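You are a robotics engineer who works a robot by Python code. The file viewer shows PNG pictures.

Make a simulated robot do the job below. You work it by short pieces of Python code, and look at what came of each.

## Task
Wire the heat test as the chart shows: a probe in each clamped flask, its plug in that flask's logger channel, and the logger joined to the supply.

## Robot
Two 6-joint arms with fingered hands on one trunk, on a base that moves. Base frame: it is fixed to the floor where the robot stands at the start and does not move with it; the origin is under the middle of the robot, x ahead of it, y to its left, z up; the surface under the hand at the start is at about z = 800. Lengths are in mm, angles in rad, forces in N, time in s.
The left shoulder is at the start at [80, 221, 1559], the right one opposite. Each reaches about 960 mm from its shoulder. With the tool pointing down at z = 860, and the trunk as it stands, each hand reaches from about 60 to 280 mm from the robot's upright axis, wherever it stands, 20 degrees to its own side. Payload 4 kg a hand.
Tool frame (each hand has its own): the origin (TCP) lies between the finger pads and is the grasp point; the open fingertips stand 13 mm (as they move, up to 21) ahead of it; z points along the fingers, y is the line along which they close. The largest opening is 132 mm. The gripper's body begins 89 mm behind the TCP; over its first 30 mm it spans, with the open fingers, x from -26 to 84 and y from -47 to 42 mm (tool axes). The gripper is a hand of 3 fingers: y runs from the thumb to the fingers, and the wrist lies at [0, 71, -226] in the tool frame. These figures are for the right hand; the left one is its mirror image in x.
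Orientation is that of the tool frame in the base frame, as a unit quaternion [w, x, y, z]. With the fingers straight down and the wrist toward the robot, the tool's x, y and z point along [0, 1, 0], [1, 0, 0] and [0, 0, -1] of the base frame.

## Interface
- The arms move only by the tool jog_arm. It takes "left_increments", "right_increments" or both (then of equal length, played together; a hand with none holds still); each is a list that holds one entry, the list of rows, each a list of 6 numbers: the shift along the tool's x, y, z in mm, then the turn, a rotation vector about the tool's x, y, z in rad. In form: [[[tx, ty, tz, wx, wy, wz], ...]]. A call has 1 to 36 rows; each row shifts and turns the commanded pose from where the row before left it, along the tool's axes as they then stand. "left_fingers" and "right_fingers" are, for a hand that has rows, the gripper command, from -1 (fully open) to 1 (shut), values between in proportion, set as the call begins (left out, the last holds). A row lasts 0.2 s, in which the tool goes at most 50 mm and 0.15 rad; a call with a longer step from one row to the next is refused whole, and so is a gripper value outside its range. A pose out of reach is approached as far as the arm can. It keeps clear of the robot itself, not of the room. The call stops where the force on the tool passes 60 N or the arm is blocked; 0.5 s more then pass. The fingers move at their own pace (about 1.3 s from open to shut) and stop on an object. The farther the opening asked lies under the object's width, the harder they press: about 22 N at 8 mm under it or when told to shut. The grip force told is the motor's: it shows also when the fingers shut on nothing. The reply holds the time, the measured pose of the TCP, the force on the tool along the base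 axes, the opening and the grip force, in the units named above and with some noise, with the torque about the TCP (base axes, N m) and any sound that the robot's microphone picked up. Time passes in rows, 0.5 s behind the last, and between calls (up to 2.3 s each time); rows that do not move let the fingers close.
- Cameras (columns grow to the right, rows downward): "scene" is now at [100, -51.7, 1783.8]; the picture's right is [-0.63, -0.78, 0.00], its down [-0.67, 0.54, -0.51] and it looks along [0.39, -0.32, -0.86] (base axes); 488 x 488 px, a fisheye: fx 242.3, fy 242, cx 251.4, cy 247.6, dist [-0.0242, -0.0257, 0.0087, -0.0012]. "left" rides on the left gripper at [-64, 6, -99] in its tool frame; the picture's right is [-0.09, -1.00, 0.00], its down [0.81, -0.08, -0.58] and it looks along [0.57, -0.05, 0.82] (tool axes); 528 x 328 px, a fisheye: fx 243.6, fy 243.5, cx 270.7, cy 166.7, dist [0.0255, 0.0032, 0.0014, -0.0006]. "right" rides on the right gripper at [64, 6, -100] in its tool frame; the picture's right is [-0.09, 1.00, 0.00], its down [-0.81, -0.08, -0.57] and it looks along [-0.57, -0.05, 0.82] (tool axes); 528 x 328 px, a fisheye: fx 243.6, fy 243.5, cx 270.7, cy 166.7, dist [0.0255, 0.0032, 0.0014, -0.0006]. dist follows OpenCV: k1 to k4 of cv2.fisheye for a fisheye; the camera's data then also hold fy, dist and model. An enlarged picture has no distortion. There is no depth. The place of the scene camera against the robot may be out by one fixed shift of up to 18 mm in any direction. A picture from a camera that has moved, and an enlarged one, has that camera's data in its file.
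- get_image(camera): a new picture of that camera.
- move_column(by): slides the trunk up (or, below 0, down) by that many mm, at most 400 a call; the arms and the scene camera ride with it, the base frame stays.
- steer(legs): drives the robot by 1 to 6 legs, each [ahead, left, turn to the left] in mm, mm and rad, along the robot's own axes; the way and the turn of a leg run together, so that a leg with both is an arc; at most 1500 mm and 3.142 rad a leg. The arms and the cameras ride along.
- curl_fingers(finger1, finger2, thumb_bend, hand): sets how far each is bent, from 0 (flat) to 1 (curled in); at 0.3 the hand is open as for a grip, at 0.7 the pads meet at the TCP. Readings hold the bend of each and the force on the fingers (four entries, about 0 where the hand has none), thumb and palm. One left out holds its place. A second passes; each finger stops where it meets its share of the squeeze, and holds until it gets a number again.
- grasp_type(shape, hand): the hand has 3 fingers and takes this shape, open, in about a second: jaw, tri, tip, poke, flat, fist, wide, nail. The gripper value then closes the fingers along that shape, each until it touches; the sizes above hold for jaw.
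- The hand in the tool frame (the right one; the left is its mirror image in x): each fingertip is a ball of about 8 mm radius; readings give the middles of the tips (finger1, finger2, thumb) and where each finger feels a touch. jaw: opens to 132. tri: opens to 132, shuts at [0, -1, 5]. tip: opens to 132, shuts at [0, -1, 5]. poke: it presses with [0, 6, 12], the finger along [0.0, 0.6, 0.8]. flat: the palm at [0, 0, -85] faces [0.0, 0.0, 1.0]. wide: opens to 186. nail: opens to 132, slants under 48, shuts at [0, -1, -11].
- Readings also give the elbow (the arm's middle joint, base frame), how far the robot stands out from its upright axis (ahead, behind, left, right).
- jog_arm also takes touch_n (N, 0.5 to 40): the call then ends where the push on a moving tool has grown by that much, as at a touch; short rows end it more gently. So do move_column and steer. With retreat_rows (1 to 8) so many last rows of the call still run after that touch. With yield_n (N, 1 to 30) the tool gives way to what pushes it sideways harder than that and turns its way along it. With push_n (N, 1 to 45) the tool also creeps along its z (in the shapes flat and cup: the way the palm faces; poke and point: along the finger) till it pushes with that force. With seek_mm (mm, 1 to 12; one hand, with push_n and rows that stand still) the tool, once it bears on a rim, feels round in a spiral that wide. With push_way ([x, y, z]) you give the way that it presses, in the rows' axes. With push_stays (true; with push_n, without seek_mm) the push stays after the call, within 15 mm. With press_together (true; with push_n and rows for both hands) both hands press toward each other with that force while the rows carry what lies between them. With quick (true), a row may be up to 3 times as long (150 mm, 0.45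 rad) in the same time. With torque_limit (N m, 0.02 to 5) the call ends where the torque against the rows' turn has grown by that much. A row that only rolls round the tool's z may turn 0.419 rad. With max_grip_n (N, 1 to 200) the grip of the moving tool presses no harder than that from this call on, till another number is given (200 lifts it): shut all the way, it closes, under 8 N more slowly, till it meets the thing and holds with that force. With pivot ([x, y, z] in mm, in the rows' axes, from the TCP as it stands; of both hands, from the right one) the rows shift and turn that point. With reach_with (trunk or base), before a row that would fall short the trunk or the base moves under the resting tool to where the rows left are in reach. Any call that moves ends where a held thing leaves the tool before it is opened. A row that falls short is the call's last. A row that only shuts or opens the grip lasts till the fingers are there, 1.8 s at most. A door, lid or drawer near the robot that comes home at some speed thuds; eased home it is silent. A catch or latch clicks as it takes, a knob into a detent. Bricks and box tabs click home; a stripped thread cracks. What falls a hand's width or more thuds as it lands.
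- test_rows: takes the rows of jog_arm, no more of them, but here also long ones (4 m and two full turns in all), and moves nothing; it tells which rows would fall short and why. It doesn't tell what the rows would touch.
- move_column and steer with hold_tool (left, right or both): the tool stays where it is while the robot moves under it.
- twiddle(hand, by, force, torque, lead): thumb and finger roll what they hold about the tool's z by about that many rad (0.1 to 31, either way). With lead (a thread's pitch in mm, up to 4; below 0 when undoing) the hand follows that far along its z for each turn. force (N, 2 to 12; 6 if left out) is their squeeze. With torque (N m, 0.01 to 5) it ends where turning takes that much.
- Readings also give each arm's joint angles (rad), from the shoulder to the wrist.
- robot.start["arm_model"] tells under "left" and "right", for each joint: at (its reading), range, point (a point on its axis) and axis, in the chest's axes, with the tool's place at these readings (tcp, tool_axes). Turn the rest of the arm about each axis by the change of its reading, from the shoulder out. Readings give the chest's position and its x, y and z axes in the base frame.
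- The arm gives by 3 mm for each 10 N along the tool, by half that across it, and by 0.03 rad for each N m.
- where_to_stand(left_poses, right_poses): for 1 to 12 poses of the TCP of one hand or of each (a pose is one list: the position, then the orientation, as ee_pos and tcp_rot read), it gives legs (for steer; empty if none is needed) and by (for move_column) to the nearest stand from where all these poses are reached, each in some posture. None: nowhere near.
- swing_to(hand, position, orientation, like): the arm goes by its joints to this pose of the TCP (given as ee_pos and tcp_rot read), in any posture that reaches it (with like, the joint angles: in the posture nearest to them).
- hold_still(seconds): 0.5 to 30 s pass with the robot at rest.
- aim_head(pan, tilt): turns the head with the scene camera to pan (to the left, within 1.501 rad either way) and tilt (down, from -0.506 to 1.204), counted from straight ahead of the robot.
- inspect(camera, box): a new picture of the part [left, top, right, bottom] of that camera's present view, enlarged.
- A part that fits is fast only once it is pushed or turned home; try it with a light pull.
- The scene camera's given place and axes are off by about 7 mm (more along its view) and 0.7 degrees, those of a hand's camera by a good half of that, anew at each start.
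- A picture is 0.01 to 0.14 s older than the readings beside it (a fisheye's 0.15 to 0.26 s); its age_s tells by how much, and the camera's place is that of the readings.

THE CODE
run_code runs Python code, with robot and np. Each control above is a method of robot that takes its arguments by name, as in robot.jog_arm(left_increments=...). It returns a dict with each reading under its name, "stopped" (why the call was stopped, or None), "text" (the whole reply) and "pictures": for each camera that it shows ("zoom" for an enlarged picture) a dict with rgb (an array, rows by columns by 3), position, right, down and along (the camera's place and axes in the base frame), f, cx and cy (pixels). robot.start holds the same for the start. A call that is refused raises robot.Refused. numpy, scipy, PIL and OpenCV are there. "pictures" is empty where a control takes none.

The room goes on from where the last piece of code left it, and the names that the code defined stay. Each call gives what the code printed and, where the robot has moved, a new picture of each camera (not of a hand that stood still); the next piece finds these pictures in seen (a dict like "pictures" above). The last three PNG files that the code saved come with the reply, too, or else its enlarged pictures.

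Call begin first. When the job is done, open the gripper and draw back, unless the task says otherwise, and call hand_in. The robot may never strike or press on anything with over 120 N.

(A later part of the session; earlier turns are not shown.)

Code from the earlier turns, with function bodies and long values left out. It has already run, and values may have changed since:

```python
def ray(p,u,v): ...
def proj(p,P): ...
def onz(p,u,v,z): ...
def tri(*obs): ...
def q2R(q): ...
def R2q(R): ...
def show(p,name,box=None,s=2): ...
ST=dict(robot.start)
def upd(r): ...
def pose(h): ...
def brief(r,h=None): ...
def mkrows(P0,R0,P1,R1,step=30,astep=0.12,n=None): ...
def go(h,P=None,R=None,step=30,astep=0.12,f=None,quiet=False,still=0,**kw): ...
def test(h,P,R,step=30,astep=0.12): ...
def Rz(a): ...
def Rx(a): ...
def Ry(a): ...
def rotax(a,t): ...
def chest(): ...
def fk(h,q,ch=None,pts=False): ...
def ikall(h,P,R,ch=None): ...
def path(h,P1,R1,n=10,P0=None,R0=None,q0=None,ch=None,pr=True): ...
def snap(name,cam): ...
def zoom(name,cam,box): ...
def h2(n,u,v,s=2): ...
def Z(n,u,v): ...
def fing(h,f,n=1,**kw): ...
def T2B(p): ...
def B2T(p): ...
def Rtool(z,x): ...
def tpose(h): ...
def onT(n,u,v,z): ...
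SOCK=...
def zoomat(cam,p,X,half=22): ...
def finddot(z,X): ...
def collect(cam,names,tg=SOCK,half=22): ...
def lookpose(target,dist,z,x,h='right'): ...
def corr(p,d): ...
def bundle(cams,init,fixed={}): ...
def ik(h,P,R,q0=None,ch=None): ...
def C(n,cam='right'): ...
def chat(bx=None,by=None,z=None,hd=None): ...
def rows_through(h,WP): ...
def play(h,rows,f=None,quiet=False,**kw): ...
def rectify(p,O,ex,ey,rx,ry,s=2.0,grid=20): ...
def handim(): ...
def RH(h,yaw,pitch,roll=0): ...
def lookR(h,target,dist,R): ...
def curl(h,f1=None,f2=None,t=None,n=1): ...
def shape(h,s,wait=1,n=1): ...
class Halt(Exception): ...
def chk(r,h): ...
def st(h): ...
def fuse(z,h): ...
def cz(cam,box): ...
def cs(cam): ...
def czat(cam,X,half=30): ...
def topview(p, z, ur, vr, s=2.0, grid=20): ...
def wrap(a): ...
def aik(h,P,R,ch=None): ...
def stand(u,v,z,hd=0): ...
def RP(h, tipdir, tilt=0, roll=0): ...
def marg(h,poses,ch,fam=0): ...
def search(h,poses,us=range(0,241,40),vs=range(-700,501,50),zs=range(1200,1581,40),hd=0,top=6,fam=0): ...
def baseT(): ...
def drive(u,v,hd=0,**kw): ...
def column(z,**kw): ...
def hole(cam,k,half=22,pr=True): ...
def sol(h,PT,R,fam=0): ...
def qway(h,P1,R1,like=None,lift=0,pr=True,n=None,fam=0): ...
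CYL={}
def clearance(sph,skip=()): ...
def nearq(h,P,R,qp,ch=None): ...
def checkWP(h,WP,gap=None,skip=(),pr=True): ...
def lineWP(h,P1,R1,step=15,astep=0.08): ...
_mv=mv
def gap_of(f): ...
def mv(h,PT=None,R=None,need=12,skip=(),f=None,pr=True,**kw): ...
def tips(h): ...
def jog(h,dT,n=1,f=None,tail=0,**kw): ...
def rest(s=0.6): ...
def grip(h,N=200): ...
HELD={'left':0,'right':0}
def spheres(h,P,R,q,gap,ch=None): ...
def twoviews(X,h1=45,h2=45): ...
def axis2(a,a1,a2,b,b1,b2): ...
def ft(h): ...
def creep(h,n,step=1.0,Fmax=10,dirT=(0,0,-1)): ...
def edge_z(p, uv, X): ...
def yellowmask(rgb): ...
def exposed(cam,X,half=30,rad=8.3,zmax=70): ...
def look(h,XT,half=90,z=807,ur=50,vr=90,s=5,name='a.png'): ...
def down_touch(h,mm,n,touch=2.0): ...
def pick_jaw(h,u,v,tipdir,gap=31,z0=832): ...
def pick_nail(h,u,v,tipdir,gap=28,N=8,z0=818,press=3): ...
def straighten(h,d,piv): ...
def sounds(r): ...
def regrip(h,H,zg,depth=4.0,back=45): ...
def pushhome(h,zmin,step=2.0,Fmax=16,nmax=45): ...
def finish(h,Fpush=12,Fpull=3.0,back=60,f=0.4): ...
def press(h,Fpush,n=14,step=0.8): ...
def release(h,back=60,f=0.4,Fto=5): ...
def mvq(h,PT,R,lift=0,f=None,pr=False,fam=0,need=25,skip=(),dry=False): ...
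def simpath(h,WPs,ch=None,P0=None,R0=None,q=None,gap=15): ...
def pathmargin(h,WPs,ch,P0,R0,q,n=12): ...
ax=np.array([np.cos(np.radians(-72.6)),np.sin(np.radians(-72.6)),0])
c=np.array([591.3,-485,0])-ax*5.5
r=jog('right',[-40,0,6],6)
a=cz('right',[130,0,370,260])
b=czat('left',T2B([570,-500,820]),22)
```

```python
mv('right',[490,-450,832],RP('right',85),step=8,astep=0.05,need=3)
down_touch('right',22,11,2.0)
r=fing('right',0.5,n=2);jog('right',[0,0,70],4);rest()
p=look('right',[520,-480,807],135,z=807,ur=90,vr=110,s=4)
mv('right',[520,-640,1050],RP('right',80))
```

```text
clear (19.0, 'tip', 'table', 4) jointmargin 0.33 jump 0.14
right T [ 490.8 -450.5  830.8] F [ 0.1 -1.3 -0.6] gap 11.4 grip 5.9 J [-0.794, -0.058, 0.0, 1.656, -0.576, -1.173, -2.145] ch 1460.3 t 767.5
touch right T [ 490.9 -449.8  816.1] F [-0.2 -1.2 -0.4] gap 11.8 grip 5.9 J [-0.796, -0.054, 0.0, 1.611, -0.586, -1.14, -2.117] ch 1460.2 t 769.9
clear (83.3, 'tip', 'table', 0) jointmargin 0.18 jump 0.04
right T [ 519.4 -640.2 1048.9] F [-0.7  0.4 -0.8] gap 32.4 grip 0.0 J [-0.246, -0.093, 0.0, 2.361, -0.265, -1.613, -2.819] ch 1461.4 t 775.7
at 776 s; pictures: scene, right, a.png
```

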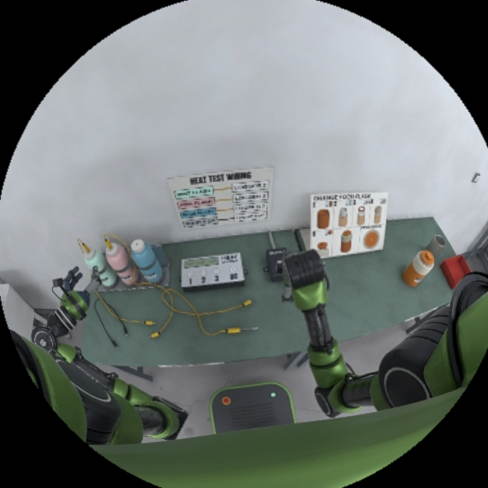

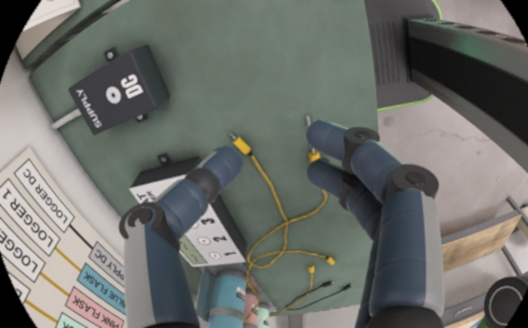

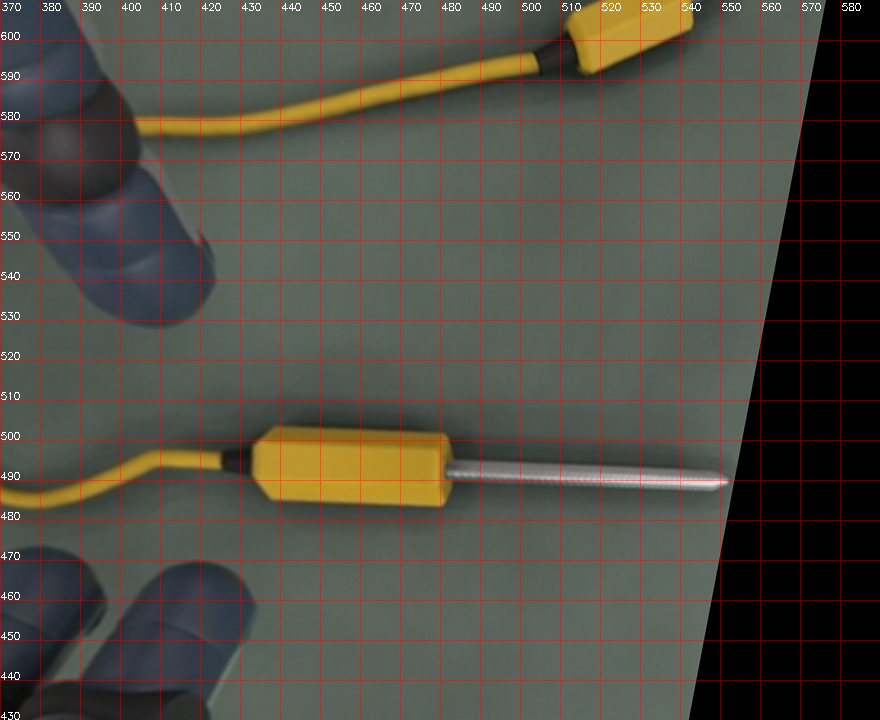

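```python
mvq('right',[640,-700,1230],RH('right',15,10),fam=1,f=0.5)
mvq('left',[495,-440,950],RP('left',-92.3),fam=0,pr=True)
upd(robot.grasp_type(shape='nail',hand='left'));fing('left',0.56)
mv('left',[495,-440,890]);rest()
p=look('left',[495,-480,807],95)
```

```text
clear (208.1, 'tip', 'card', 6) jointmargin -0.1 jump 0.1
right T [ 642.  -702.2 1229.6] F [-0.3  0.   0. ] gap 32.4 grip 0.1 J [0.433, -0.068, 0.0, 2.314, -1.784, 1.52, -2.337] ch 1460.3 t 782.8
q1 [-0.598 -0.142  0.     2.09  -0.353 -1.345 -2.617] margin 0.38
   4 tcp [ 582. -118. 1306.] wrist [ 355.  -56. 1283.] z [1.   0.03 0.03] cam [-0.03  0.24  0.97]
   8 tcp [ 614. -137. 1351.] wrist [ 396.  -93. 1269.] z [0.98 0.07 0.2 ] cam [-0.21  0.51  0.83]
   12 tcp [ 643. -146. 1357.] wrist [ 430. -139. 1255.] z [0.96 0.17 0.21] cam [-0.26  0.76  0.6 ]
   16 tcp [ 675. -162. 1319.] wrist [ 454. -191. 1241.] z [0.97 0.24 0.05] cam [-0.24  0.91  0.34]
   20 tcp [ 698. -203. 1241.] wrist [ 467. -249. 1226.] z [ 0.95  0.22 -0.24] cam [-0.2   0.97  0.12]
   24 tcp [ 691. -274. 1140.] wrist [ 468. -308. 1211.] z [ 0.81  0.12 -0.57] cam [-0.16  0.99 -0.02]
   28 tcp [ 634. -358. 1040.] wrist [ 456. -368. 1195.] z [ 0.52  0.01 -0.85] cam [-0.11  0.99 -0.06]
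   32 tcp [ 527. -428.  963.] wrist [ 432. -424. 1180.] z [ 0.11 -0.02 -0.99] cam [ 0.    1.   -0.02]
   33 tcp [ 495. -440.  950.] wrist [ 424. -437. 1176.] z [ 0. -0. -1.] cam [ 0.04  1.   -0.  ]
clear (137.0, 'tip', 'table', 32) jointmargin -0.07 jump 0.11
left T [ 495.4 -437.7  951.2] F [ 0.6 -0.1 -0.4] gap 46.0 grip 0.2 J [-0.597, -0.154, 0.0, 2.108, -0.356, -1.347, -2.62] ch 1460.6 t 790.6
clear (92.0, 'tip', 'table', 4) jointmargin 0.4 jump 0.04
left T [ 495.6 -439.5  890. ] F [-0.3 -0.2 -0.3] gap 28.6 grip 0.1 J [-0.606, -0.183, 0.0, 1.953, -0.382, -1.178, -2.541] ch 1460.6 t 794.9
at 795 s; pictures: scene, right, left, a.png
```

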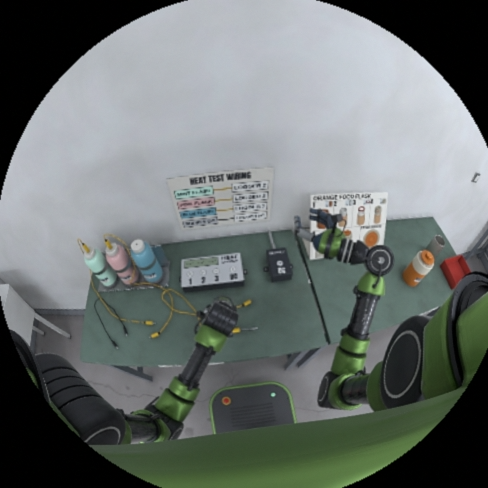

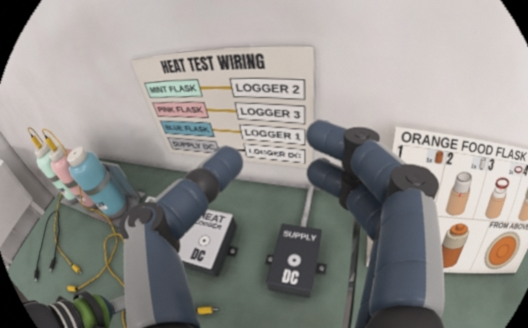

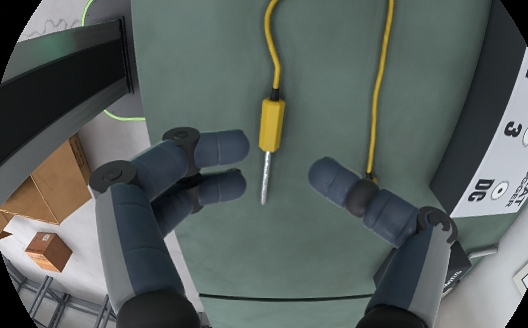

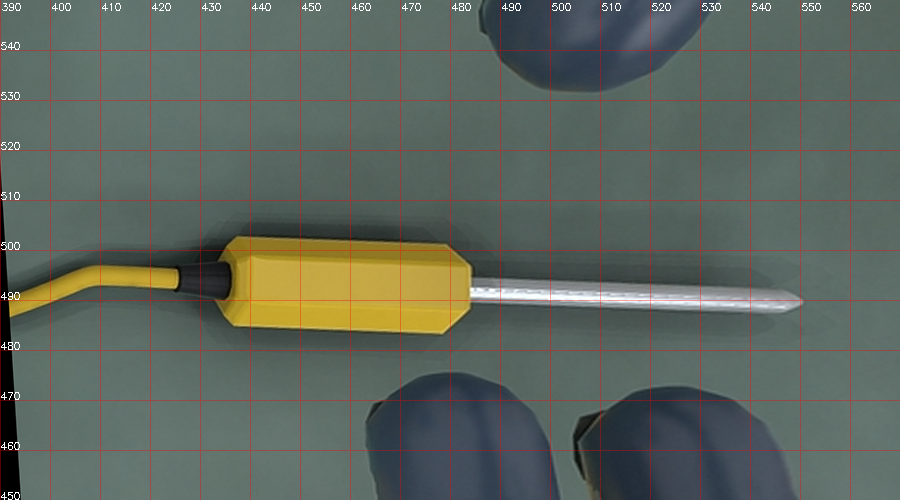

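```python
pick_nail('left',493.1,-456,-92.2)
HELD['left']=98
_mv('left',[493,-456,850],step=8)
mv('left',[540,-400,1010],step=20);print(ST['left_finger_gap'],ST.get('left_touch'))
for P,y in[([650,-230,1230],10),([640,-260,1200],0)]:
    mvq('left',P,RH('left',y,0),fam=1,dry=True,pr=True)
for z in(1380,1340):print([aik('left',T2B([790,-124,zz]),RH('left',y,0),chat(z=z))[1] for zz in(1060,1160) for y in(5,20)])
```

```text
clear (20.0, 'tip', 'table', 4) jointmargin 0.48 jump 0.06
left T [ 492.5 -456.4  817.7] F [-0.5 -0.1 -1.3] gap 28.4 grip 0.0 J [-0.654, -0.159, 0.0, 1.719, -0.456, -1.009, -2.396] ch 1460.6 t 797.1
touch left T [ 491.2 -458.3  797.7] F [ 0.2  0.  -0.1] gap 28.5 grip 0.0 J [-0.658, -0.152, 0.0, 1.658, -0.473, -0.96, -2.363] ch 1460.5 t 800.6
left T [ 493.  -458.   797.3] F [ 0.4 -0.1  3.9] gap 28.5 grip 0.0 J [-0.656, -0.15, 0.0, 1.655, -0.475, -0.955, -2.361] ch 1460.6 t 801.5
left T [ 493.3 -458.   797.2] F [0.1 0.2 2.7] gap 14.8 grip 5.1 J [-0.656, -0.148, 0.0, 1.653, -0.475, -0.956, -2.361] ch 1460.6 t 803.7
[[-11.5, 15.0, -11.4], [12.0, 14.7, -11.1], [0.4, -16.2, -12.9]] [2.2, 2.4, 0.0, 0.1, 6.2, 0.1] [[-11.7, 8.7, -10.2], [10.5, 8.2, -10.3], [-0.1, -11.2, -7.5]]
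gap 13.9 grip 8.5 [[-11.5, 15.0, -11.4], [12.0, 14.7, -11.1], [-0.1, -14.4, -12.3]] [3.1, 3.2, 0.1, 0.0, 5.6, 0.0] F [0.11, 0.12, -0.23]
[[-12.1, 9.5, -9.9], [11.9, 8.7, -9.6], [0.1, -8.8, -9.5]]
left T [ 492.1 -454.6  848.5] F [0.4 0.4 0.1] gap 13.9 grip 8.3 J [-0.653, -0.166, 0.0, 1.819, -0.431, -1.087, -2.442] ch 1460.6 t 807.6
clear (64.0, 'tip', 'table', 0) jointmargin 0.18 jump 0.04
left T [ 540.7 -398.8 1010.9] F [ 0.3 -0.8 -0.2] gap 13.6 grip 7.7 J [-0.429, -0.038, 0.0, 2.18, -0.248, -1.48, -2.819] ch 1460.6 t 809.9
13.6 [[-11.9, 9.6, -8.9], [10.9, 8.7, -9.9], [-0.3, -9.2, -9.0]]
q1 [ 0.232 -0.246  0.     2.351 -2.064  0.899 -2.43 ] margin 0.21
   3 tcp [ 610. -338. 1046.] wrist [ 471. -369. 1235.] z [ 0.32  0.11 -0.94] cam [-0.12  0.99  0.08]
   6 tcp [ 656. -276. 1104.] wrist [ 470. -342. 1233.] z [ 0.58  0.27 -0.77] cam [-0.23  0.96  0.16]
   9 tcp [ 676. -227. 1172.] wrist [ 466. -316. 1232.] z [ 0.75  0.41 -0.52] cam [-0.31  0.91  0.27]
   12 tcp [ 679. -201. 1237.] wrist [ 460. -291. 1231.] z [ 0.84  0.48 -0.25] cam [-0.36  0.84  0.41]
   15 tcp [ 672. -199. 1285.] wrist [ 453. -268. 1231.] z [ 0.88  0.47 -0.01] cam [-0.37  0.72  0.59]
   18 tcp [ 665. -212. 1305.] wrist [ 444. -245. 1230.] z [0.91 0.38 0.13] cam [-0.34  0.55  0.77]
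   21 tcp [ 661. -228. 1292.] wrist [ 432. -225. 1230.] z [0.95 0.27 0.16] cam [-0.24  0.32  0.91]
   24 tcp [ 654. -233. 1250.] wrist [ 420. -205. 1230.] z [0.98 0.19 0.06] cam [-0.07  0.08  0.99]
   25 tcp [ 650. -230. 1230.] wrist [ 416. -199. 1230.] z [0.98 0.17 0.  ] cam [-0.  0.  1.]
clear (172.5, 'tip', 'bluecap', 7) jointmargin -0.06 jump 0.1
q1 [ 0.271 -0.276  0.     2.281 -1.851  1.038 -2.628] margin 0.28
   3 tcp [ 606. -345. 1039.] wrist [ 472. -370. 1231.] z [ 0.3   0.09 -0.95] cam [-0.08  0.99  0.07]
   6 tcp [ 652. -288. 1085.] wrist [ 471. -344. 1227.] z [ 0.55  0.23 -0.81] cam [-0.17  0.97  0.16]
   9 tcp [ 677. -241. 1142.] wrist [ 469. -318. 1222.] z [ 0.72  0.36 -0.59] cam [-0.24  0.93  0.27]
   12 tcp [ 685. -211. 1200.] wrist [ 464. -294. 1218.] z [ 0.83  0.44 -0.35] cam [-0.29  0.87  0.4 ]
   15 tcp [ 682. -203. 1247.] wrist [ 458. -270. 1214.] z [ 0.89  0.44 -0.11] cam [-0.31  0.77  0.56]
   18 tcp [ 674. -212. 1274.] wrist [ 449. -248. 1210.] z [0.93 0.37 0.07] cam [-0.3   0.63  0.72]
   21 tcp [ 665. -231. 1276.] wrist [ 439. -227. 1206.] z [0.96 0.25 0.15] cam [-0.25  0.44  0.86]
   24 tcp [ 655. -250. 1250.] wrist [ 427. -207. 1203.] z [0.99 0.11 0.13] cam [-0.15  0.23  0.96]
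   27 tcp [ 640. -260. 1200.] wrist [ 414. -189. 1200.] z [ 1. -0.  0.] cam [-0.  0.  1.]
clear (164.5, 'tip', 'bluecap', 8) jointmargin -0.09 jump 0.1
[(array([ 0.437,  0.157,  0.   ,  1.651, -1.706,  1.07 , -2.869]), np.float64(0.13334576668396547)), (array([ 0.307,  0.084,  0.   ,  1.741, -1.887,  0.702, -2.738]), np.float64(0.26398128750761307)), (array([ 0.437,  0.227,  0.   ,  1.859, -1.846,  1.127, -2.562]), np.float64(0.44042438446245047)), (array([ 0.306,  0.16 ,  0.   ,  1.95 , -2.156,  0.828, -2.367]), np.float64(0.6153346215215101))]
[(array([ 0.437,  0.176,  0.   ,  1.744, -1.765,  1.088, -2.743]), np.float64(0.2592906027243629)), (array([ 0.307,  0.105,  0.   ,  1.834, -2.007,  0.744, -2.578]), np.float64(0.42436913734983683)), (array([ 0.437,  0.275,  0.   ,  1.922, -1.894,  1.159, -2.446]), np.float64(0.555689346217977)), (array([ 0.306,  0.21 ,  0.   ,  2.013, -2.236,  0.895, -2.245]), np.float64(0.5523282178915738))]
at 810 s; pictures: scene, left
```

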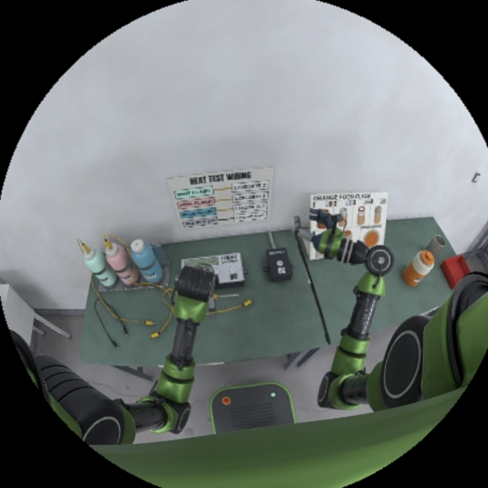

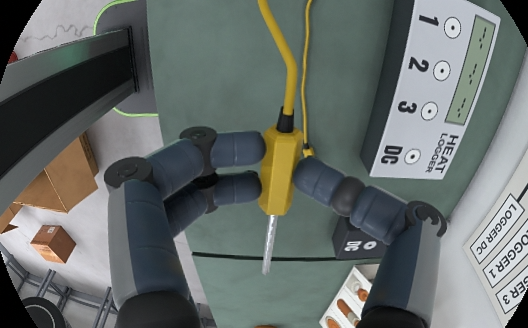

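```python
mvq('left',[650,-230,1245],RH('left',12,0),fam=1);print(ST['left_finger_gap'],ST.get('left_touch'))
column(1370);st('left');st('right')
RL=RH('left',15,0)
for yaw in(45,55,62):
    R=RH('right',yaw,0);P=T2B([783,-125,1115])-R[:,2]*240;print(yaw,B2T(P),aik('right',P,R)[1]);checkWP('right',lineWP('right',P,R),132)
```

```text
clear (178.5, 'tip', 'bluecap', 6) jointmargin -0.07 jump 0.1
left T [ 649.9 -231.1 1243.1] F [-1.2  0.1 -0.3] gap 13.2 grip 7.6 J [0.208, -0.243, 0.0, 2.393, -2.143, 0.88, -2.344] ch 1460.6 t 815.5
13.2 [[-12.3, 8.9, -9.4], [10.5, 7.9, -8.7], [0.5, -8.8, -10.8]]
chest [2.8, -490.6, 1370.7] None
left T [ 650.6 -230.4 1150.8] F [ 0.2  0.  -0.5] gap 13.2 grip 8.0 J [0.208, -0.241, 0.0, 2.391, -2.145, 0.88, -2.342] ch 1370.7 t 817.4
right T [ 642.  -702.3 1139.2] F [ 0.8 -0.7  0.7] gap 32.4 grip 0.1 J [0.431, -0.068, 0.0, 2.314, -1.785, 1.517, -2.337] ch 1370.7 t 817.4
45 [ 613.294 -294.706 1115.   ] (array([-0.522,  0.082,  0.   ,  1.936, -1.867,  1.024, -2.608]), np.float64(0.3940406493657367))
clear (-4.0, 'tkn', 'otherarm', 27) jointmargin 0.26 jump 0.04
55 [ 645.342 -321.596 1115.   ] (array([-0.357,  0.196,  0.   ,  1.791, -1.683,  1.32 , -2.709]), np.float64(0.2927167218914315))
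clear (14.4, 'tmid', 'otherarm', 25) jointmargin 0.27 jump 0.04
62 [ 670.327 -336.907 1115.   ] (array([-0.274,  0.306,  0.   ,  1.637, -1.595,  1.505, -2.767]), np.float64(0.23537139553669162))
clear (18.3, 'tip', 'otherarm', 24) jointmargin 0.24 jump 0.05
at 817 s; pictures: scene, right, left
```

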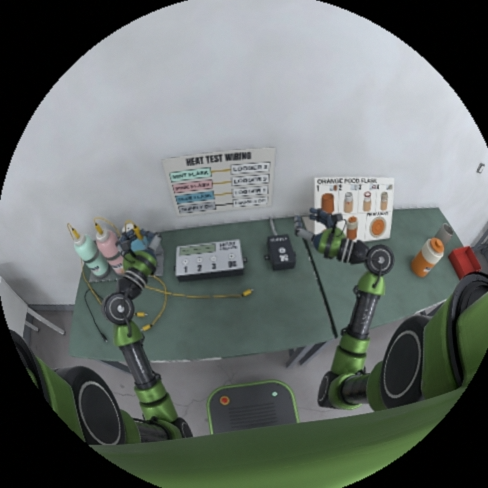

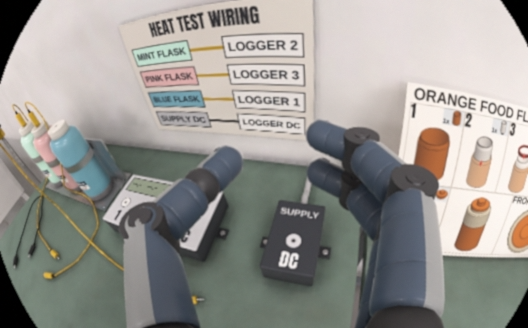

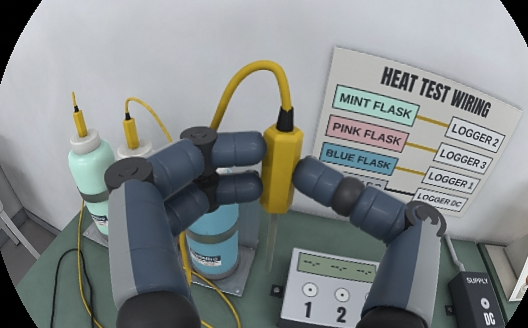

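```python
mv('left',[720,-142,1158],RL,step=20)
mv('left',B2T(SOCK['blue']+RL[:,2]*7)+np.array([0,0,118]),RL,step=15,need=8)
R=RH('right',72,0);mv('right',[735,-360,1105],R,f=-1);rest()
a,b=twoviews(SOCK['blue']+np.array([0,0,45]),65,50)
```

```text
clear (49.6, 'held', 'bluecap', 7) jointmargin 0.21 jump 0.04
left T [ 719.  -141.7 1158.9] F [-0.7 -0.2 -0.1] gap 13.2 grip 8.2 J [0.384, 0.002, 0.0, 2.175, -2.049, 0.979, -2.386] ch 1370.7 t 819.2
clear (18.8, 'held', 'bluecap', 4) jointmargin 0.45 jump 0.06
left T [ 790.3 -123.7 1155.2] F [ 0.3 -0.2 -0.6] gap 11.6 grip 5.7 J [0.36, 0.175, 0.0, 1.95, -2.04, 0.939, -2.436] ch 1371.1 t 821.8
clear (134.3, 'tip', 'otherarm', 23) jointmargin 0.06 jump 0.09
right T [ 732.9 -359.8 1102.5] F [-0.8  0.5 -1. ] gap 131.9 grip 0.0 J [-0.18, 0.546, 0.0, 1.236, -1.531, 1.768, -2.93] ch 1371.4 t 824.8
at 826 s; pictures: scene, right, left, a.png
```

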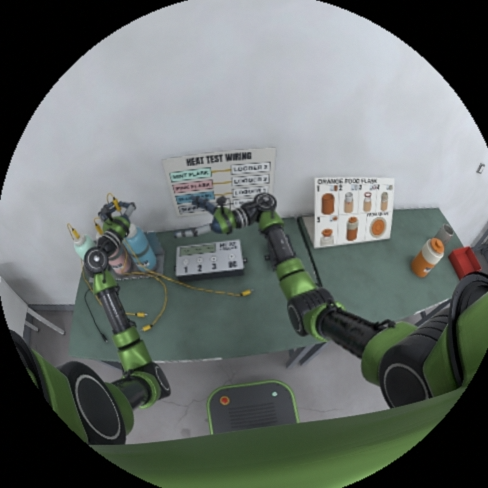

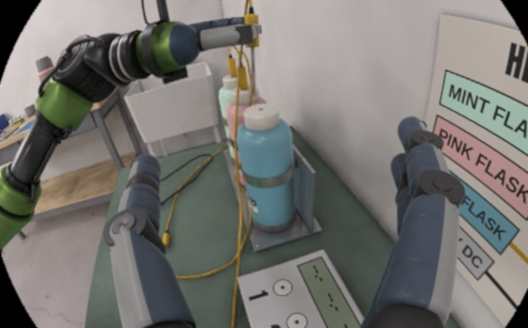

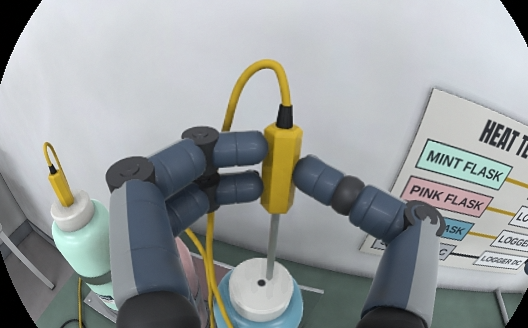

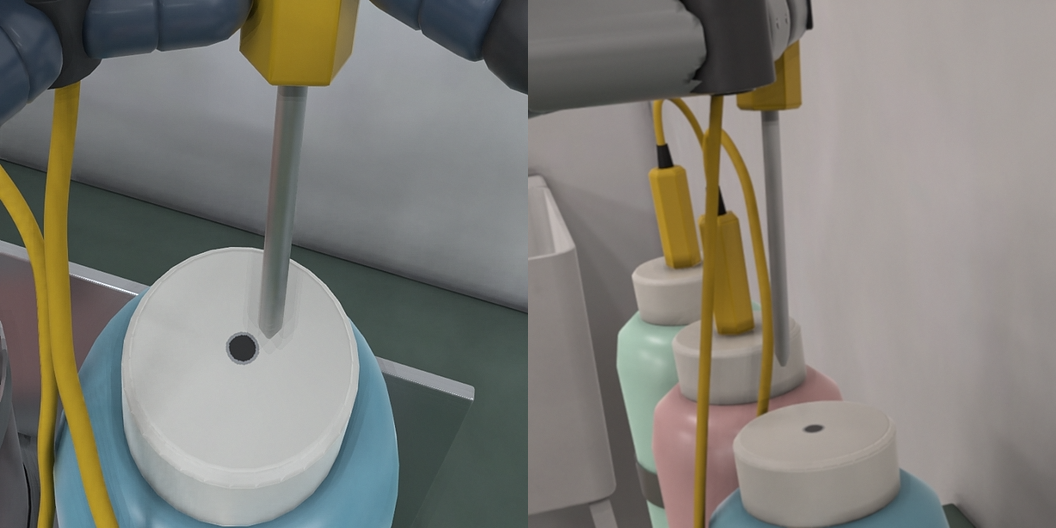

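```python
tip,e1=tri((a,269,337),(b,255,367));H,e2=tri((a,242,348),(b,286,429));d=axis2(a,(292,88),(271,322),b,(242,112),(254,354))
P,R=pose('left');st('left');print(ST.get('left_touch'))
print('tip',B2T(tip),e1,'hole',B2T(H),e2,'axis',B2T(d),np.degrees(np.arccos(-d[2])));piv=R.T@(tip-P);print('tip in tool',piv,'axis in tool',R.T@d)
straighten('left',d,piv)
dT=B2T(H-tip);r=jog('left',[dT[0],dT[1],dT[2]+5],4);rest();st('left')
a,b=twoviews(SOCK['blue']+np.array([0,0,8]),22,16)
```

```text
left T [ 790.6 -122.  1154.3] F [-0.  -0.9 -0.7] gap 11.5 grip 5.0 J [0.36, 0.173, 0.0, 1.953, -2.04, 0.939, -2.435] ch 1371.4 t 825.5
[[-10.8, 7.9, -7.0], [10.9, 7.8, -8.9], [1.0, -8.4, -8.5]]
tip [ 773.996 -130.318 1061.548] [0.15, 0.15] hole [ 782.785 -123.888 1037.049] [0.14, 0.14] axis [-0.103 -0.066 -0.993] 7.019612062020181
tip in tool [ 92.75   -4.328 -18.109] axis in tool [ 0.992 -0.043 -0.115]
left T [ 790.3 -122.7 1137. ] F [-0.3  0.2  0.3] gap 11.5 grip 4.5 J [0.356, 0.133, 0.0, 1.874, -1.888, 0.852, -2.723] ch 1371.4 t 829.2
at 829 s; pictures: scene, left, a.png
```

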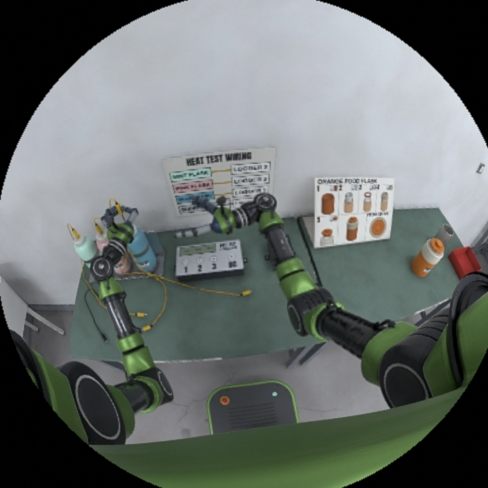

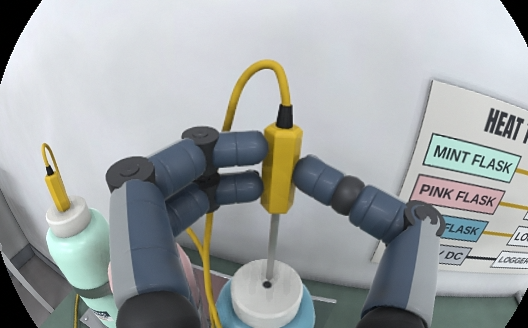

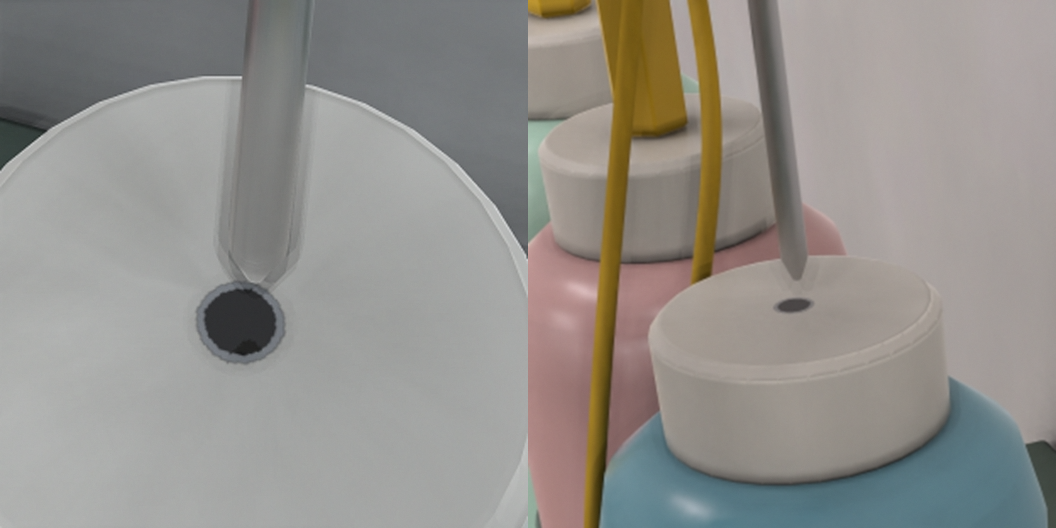

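```python
tip,e1=tri((a,257,283),(b,270,281));H,e2=tri((a,240.5,322),(b,266,305));dT=B2T(H-tip);print(dT,e1,e2,np.degrees(np.arccos(-axis2(a,(281,5),(260,245),b,(235,5),(267,262))[2])))
r=jog('left',[dT[0],dT[1],-1],2);rest()
r=jog('left',[0,0,-13],7,touch_n=2.0);ft('left');print(r['stopped'])
if not r['stopped']:
    r=jog('left',[0,0,-28],14,touch_n=3);ft('left');print(r['stopped'])
print(exposed('right',H))
Hb=H.copy();a,b=twoviews(Hb+np.array([0,0,30]),70,40)
```

```text
[-0.936  0.983 -4.623] [0.35, 0.35] [0.19, 0.19] 0.24093987040903106
  z 1122.6 Fmean [-0.2  0.2  0. ] gap 11.5 [1.7, 2.1, 0.0, 0.0, 3.7, 0.0]
None
  z 1102.4 Fmean [-0.2  0.1 -0.4] gap 11.0 [2.9, 3.4, 0.0, 0.1, 5.6, 0.1]
stopped in row 13 (left hand): the force on the tool changed by as much as was asked; the commanded pose now lies on the row's line, as far along as the tool got
None
at 836 s; pictures: scene, left, a.png
```

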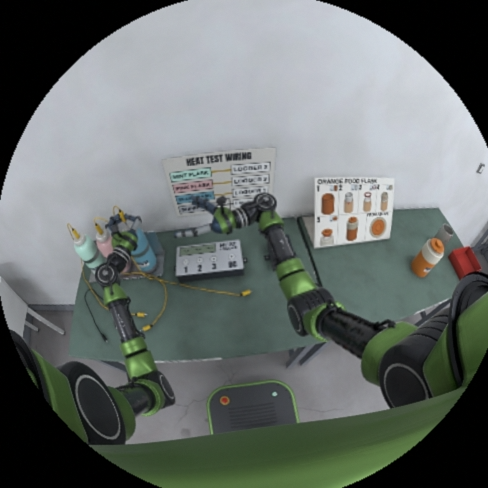

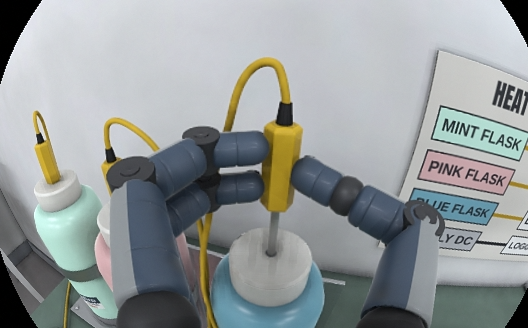

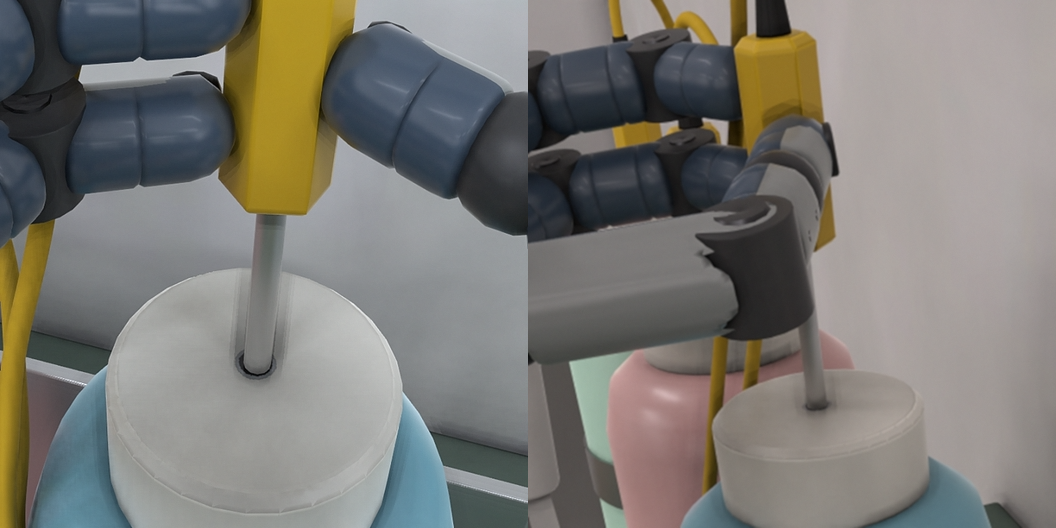

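```python
fing('left',0.45,n=2);P,R=pose('left');jog('left',B2T(-R[:,2]*45),3);HELD['left']=0
upd(robot.grasp_type(shape='jaw',hand='left'));fing('left',0.45,n=2)
_mv('left',None,RL,astep=0.06);rest()
ex=exposed('right',Hb,half=40);print('exposed',ex)
a,b=twoviews(Hb+np.array([0,0,35]),70,40)
```

```text
left T [ 747.2 -133.4 1095.7] F [0.5 0.7 0.2] gap 35.3 grip 0.2 J [0.372, 0.0, 0.0, 1.976, -1.923, 0.881, -2.613] ch 1371.4 t 842.8
exposed 40.9
at 843 s; pictures: scene, left, a.png
```

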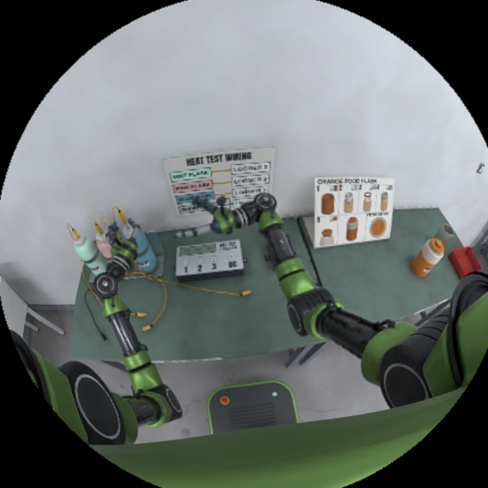

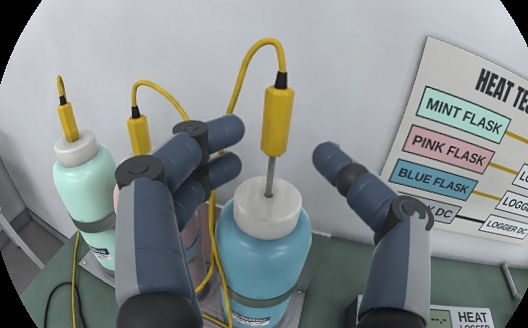

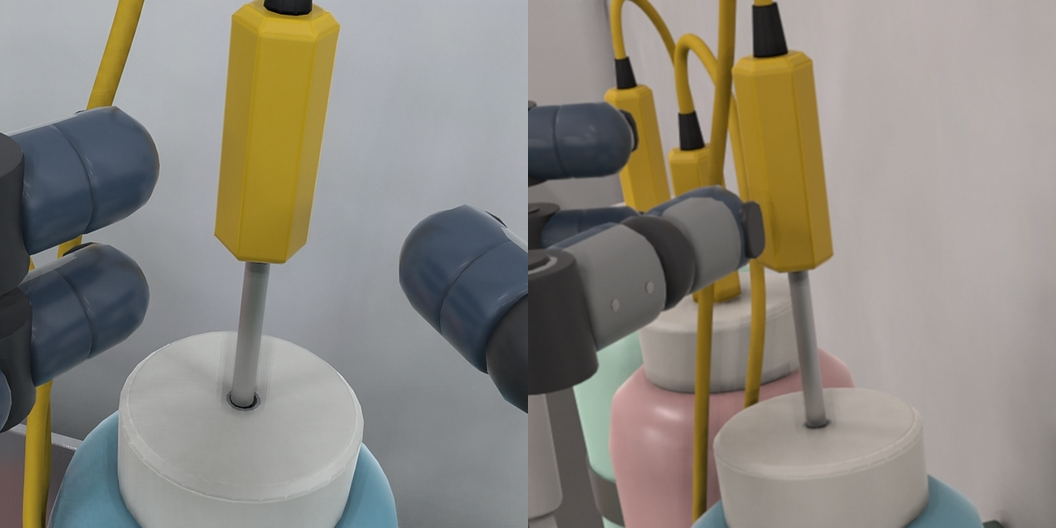

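```python
fing('left',0.55);P,R=pose('left');tgt=np.array([Hb[0],Hb[1],Hb[2]+ex+25.5])-R[:,2]*4+R[:,1]*0.5
_mv('left',B2T(tgt),step=10);rest(0.5);r=grip('left',200);print(r.get('left_touch'))
r=pushhome('left',Hb[2]+25.5,step=2.5)
r=press('left',15)
a,b=twoviews(Hb+np.array([0,0,20]),60,30)
```

```text
left T [ 779.4 -125.  1102. ] F [-0.1  0.1 -0.5] gap 29.5 grip 0.0 J [0.363, 0.093, 0.0, 1.89, -1.934, 0.876, -2.602] ch 1371.4 t 845.9
gap 13.3 grip 21.8 [[-11.7, 12.6, 5.3], [11.8, 12.9, 5.3], [0.1, -16.5, 2.7]] [10.0, 11.0, 0.0, 0.1, 21.6, 0.1] F [0.18, 0.0, 0.1]
[[-12.3, 8.1, 4.1], [10.4, 8.0, 3.9], [0.2, -10.1, 4.3]]
1103.4 [-0. -0.  3.] 13.3  | 1100.0 [0. 0. 2.] 13.2  | 1097.4 [ 0. -0.  3.] 13.3  | 1095.1 [ 1. -0.  6.] 13.2  | 1094.9 [ 1. -0.  9.] 13.2  | 1094.0 [ 3.  0. 12.] 13.2  | 1089.0 [ 1. -0.  8.] 13.2  | 1087.9 [1. 0. 8.] 13.2  | 1085.2 [1. 0. 9.] 13.2  | 1082.0 [ 3. -0. 10.] 13.2  | 1080.2 [ 3. -1. 10.] 13.2  | 1076.6 [ 2. -0.  9.] 13.2  | 1074.6 [ 2. -1.  9.] 13.2  | 1073.3 [ 1. -0.  8.] 13.2  | 1070.7 [2. 0. 9.] 13.2  | 1067.3 [2. 1. 9.] 13.2  | 1067.1 [2. 1. 9.] 13.2  | 1066.0 [2. 0. 9.] 13.2  | 1066.4 [3. 1. 9.] 13.2  | 1066.1 [3. 0. 9.] 13.2  | 1064.2 [3. 1. 9.] 13.2  | 1062.6 [ 3.  1. 10.] 13.2 ['heard: snap'] | 
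1062.4 9.59 13.2  | 1061.2 9.59 13.2  | 1061.1 10.44 13.2  | 1061.0 12.49 13.2  | 1060.8 14.13 13.2  | 1060.7 15.5 13.2  |
at 868 s; pictures: scene, left, a.png
```

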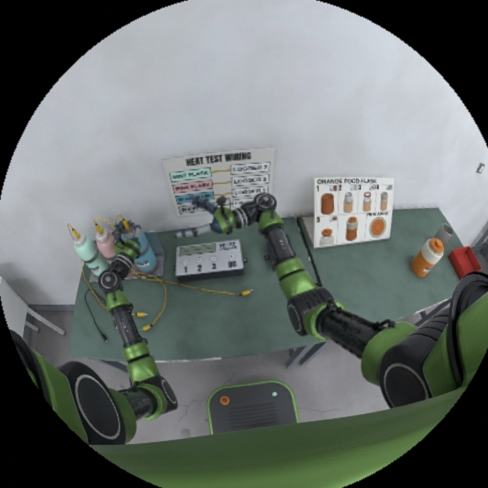

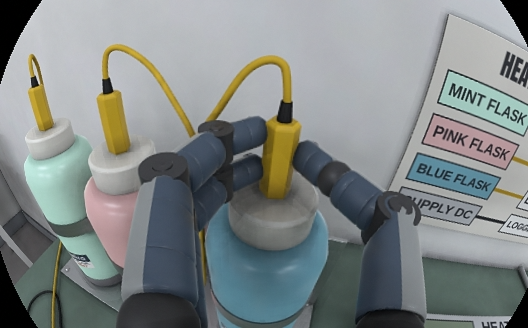

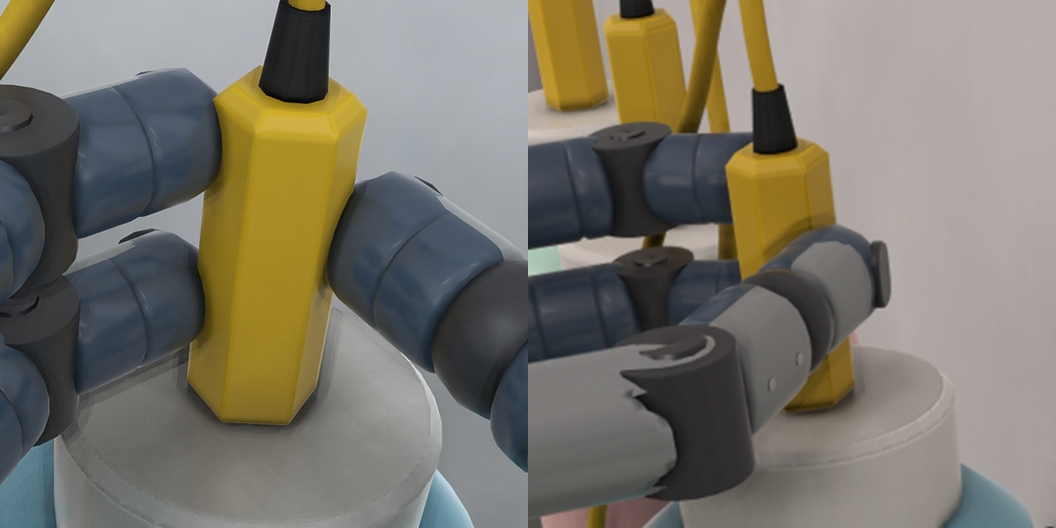

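```python
release('left',f=0.5)
CYL['probeB']=(783,-124,12,1140)
a=czat('right',Hb+np.array([0,0,20]),30);show(a,'b.png',s=1)
mv('left',[640,-165,1090],need=5)
mv('right',[680,-560,1150],RH('right',35,10))
mv('left',[620,-200,1200],RH('left',10,25),f=-1);rest()
b=robot.inspect(camera='scene',box=[60,195,280,370])['pictures']['zoom'];show(b,'a.png',s=2)
```

```text
[]
[]
clear (47.4, 'tip', 'bluecap', 0) jointmargin 0.29 jump 0.05
left T [ 641.7 -165.5 1087.6] F [0.5 0.2 0.6] gap 34.0 grip 0.1 J [0.407, -0.298, 0.0, 2.236, -1.873, 0.901, -2.672] ch 1371.2 t 877.6
clear (107.6, 'tip', 'otherarm', 0) jointmargin 0.11 jump 0.09
right T [ 677.2 -560.3 1151.2] F [-0.3  0.2  0.3] gap 131.9 grip 0.0 J [0.12, 0.115, 0.0, 2.147, -1.766, 1.546, -2.328] ch 1371.6 t 880.4
clear (134.7, 'tip', 'blue', 0) jointmargin -0.02 jump 0.15
Traceback (most recent call last):
  File "code136", line 7, in <module>
    mv('left',[620,-200,1200],RH('left',10,25),f=-1);rest()
    ~~^^^^^^^^^^^^^^^^^^^^^^^^^^^^^^^^^^^^^^^^^^^^^^
  File "code57", line 53, in mv
    return _mv(h,B2T(P),R,f=f,pr=pr,**kw)
  File "code43", line 12, in mv
    if 'every row is in reach' not in t: raise Halt(t)
                                         ^^^^^^^^^^^^^
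Halt: left hand would fall short: row 4 (row 4: joint 3 at its end (1 is at the shoulder); short by 22.0 mm and 0.07 rad; the last pose is in reach with the trunk moved by 50.0 mm; with reach_with the robot looks for a place from which the rows are in reach)
left fingertips at the last pose, as now bent (base frame): [[587.0, -281.0, 1209.0], [576.0, -280.0, 1188.0], [580.0, -331.0, 1199.0]]
at 880 s; pictures: scene, right, left, b.png
```

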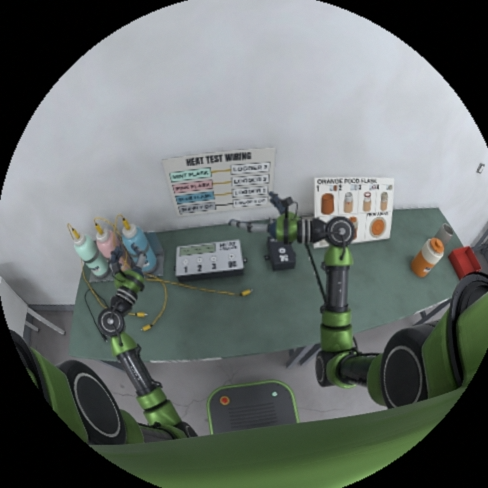

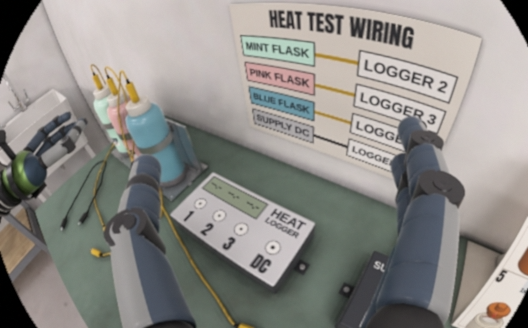

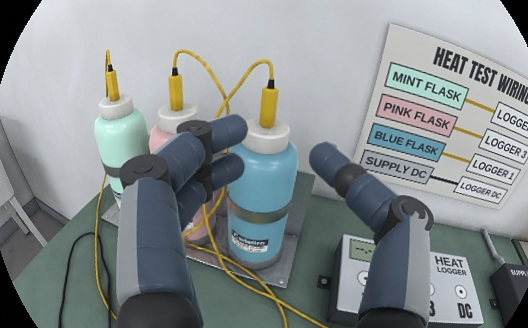

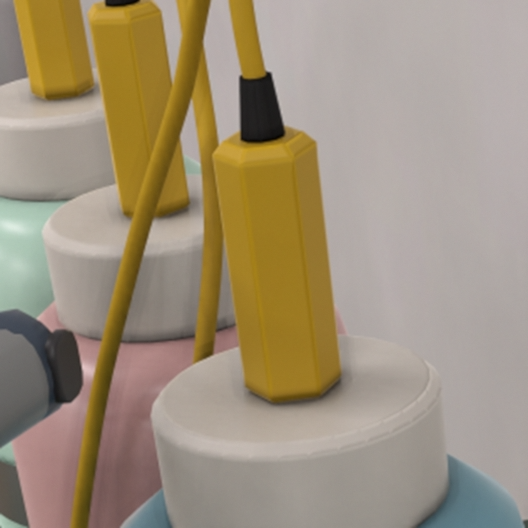

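```python
def msearch(items,us=range(40,241,40),vs=range(-560,201,40),zs=range(1200,1541,40),top=8):
    res=[]
    for u in us:
        for v in vs:
            if u>130 and not(-500<v<-70):continue
            for z in zs:
                ch=stand(u,v,z);m=9
                for h,P,R,fam in items:
                    s=aik(h,T2B(P),R,ch)
                    m=min(m,(s[fam][1] if fam is not None else max(s[0][1],s[1][1])) if s else -1)
                    if m<0:break
                res.append((round(float(m),2),u,v,z))
    res.sort(reverse=True);return res[:top]
for yaw in(0,15):
    items=[('left',[603,-525,798],RP('left',-75),1),('left',[603,-525,900],RP('left',-75),1),('left',[750,-305,872],RH('left',yaw,0),0),('left',[750,-305,950],RH('left',yaw,0),0),('right',[690,-520,900],RH('right',60,5),None)]
    print(yaw,msearch(items))
```

```text
0 [(0.25, 120, -520, 1440), (0.25, 120, -520, 1400), (0.24, 200, -480, 1520), (0.24, 120, -520, 1360), (0.23, 120, -520, 1320), (0.23, 120, -520, 1280), (0.23, 80, -520, 1440), (0.22, 120, -560, 1440)]
15 [(0.25, 120, -520, 1440), (0.25, 120, -520, 1400), (0.24, 120, -520, 1360), (0.23, 120, -520, 1320), (0.23, 120, -520, 1280), (0.23, 80, -520, 1440), (0.22, 120, -560, 1440), (0.22, 80, -520, 1400)]
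at 880 s; pictures: none, as the robot has not moved
```

```python
column(1410);drive(110,-510)
for P,R,f in[([603,-525,798],RP('left',-75),1),([750,-305,872],RH('left',10,0),0),([750,-305,950],RH('left',10,0),0)]:print(aik('left',T2B(P),R)[f])
mv('right',[650,-760,1180],RH('right',10,10),f=0.5)
mv('left',[640,-300,1160],RH('left',0,0),f=0.5)
mvq('left',[560,-480,1000],RP('left',-80),fam=1,dry=True,pr=True)
```

```text
chest [4.1, -488.9, 1408.3] None
base [ 108.2 -504.7    0.3] None
(array([-0.639,  0.147,  0.   ,  1.474,  2.574,  1.201,  0.989]), np.float64(0.2879459914505902))
(array([ 0.027, -0.026,  0.   ,  1.218,  2.104, -0.66 , -0.642]), np.float64(0.5596184530859807))
(array([ 0.027, -0.106,  0.   ,  1.545,  1.775, -0.569, -0.241]), np.float64(0.4690002076575751))
clear (189.8, 'tip', 'card', 8) jointmargin 0.23 jump 0.03
right T [ 650.5 -761.2 1178.1] F [-0.3  0.2 -0.2] gap 37.8 grip 2.9 J [0.517, -0.096, 0.0, 2.351, -1.782, 1.518, -2.33] ch 1408.5 t 885.1
clear (116.6, 'tip', 'probeB', 0) jointmargin 0.21 jump 0.03
left T [ 640.9 -297.2 1158.7] F [0.2 0.  0.1] gap 34.0 grip 0.1 J [0.246, -0.34, 0.0, 2.368, -1.88, 1.018, -2.595] ch 1408.5 t 887.1
q1 [-0.596  0.114  0.     2.132  2.677  1.691  0.576] margin 0.19
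   6 tcp [ 602. -414. 1209.] wrist [ 437. -251. 1165.] z [ 0.85 -0.52 -0.01] cam [0.36 0.56 0.75]
   12 tcp [ 505. -472. 1295.] wrist [ 456. -277. 1170.] z [ 0.35 -0.9   0.27] cam [0.85 0.42 0.33]
   18 tcp [ 401. -421. 1372.] wrist [ 473. -308. 1177.] z [-0.31 -0.71  0.63] cam [ 0.95 -0.23  0.22]
   24 tcp [ 362. -290. 1380.] wrist [ 486. -342. 1185.] z [-0.7  -0.    0.71] cam [ 0.52 -0.69  0.51]
   30 tcp [ 417. -180. 1298.] wrist [ 494. -378. 1194.] z [-0.59  0.73  0.35] cam [-0.09 -0.49  0.87]
   36 tcp [ 519. -186. 1162.] wrist [ 498. -417. 1205.] z [-0.19  0.94 -0.29] cam [-0.4   0.2   0.89]
   42 tcp [ 581. -320. 1043.] wrist [ 496. -458. 1216.] z [ 0.08  0.54 -0.84] cam [-0.32  0.81  0.49]
   47 tcp [ 560. -480. 1000.] wrist [ 490. -492. 1226.] z [-0.  0. -1.] cam [-0.17  0.98  0.  ]
clear (162.8, 'tip', 'logger', 45) jointmargin 0.19 jump 0.1
at 887 s; pictures: scene, right, left
```

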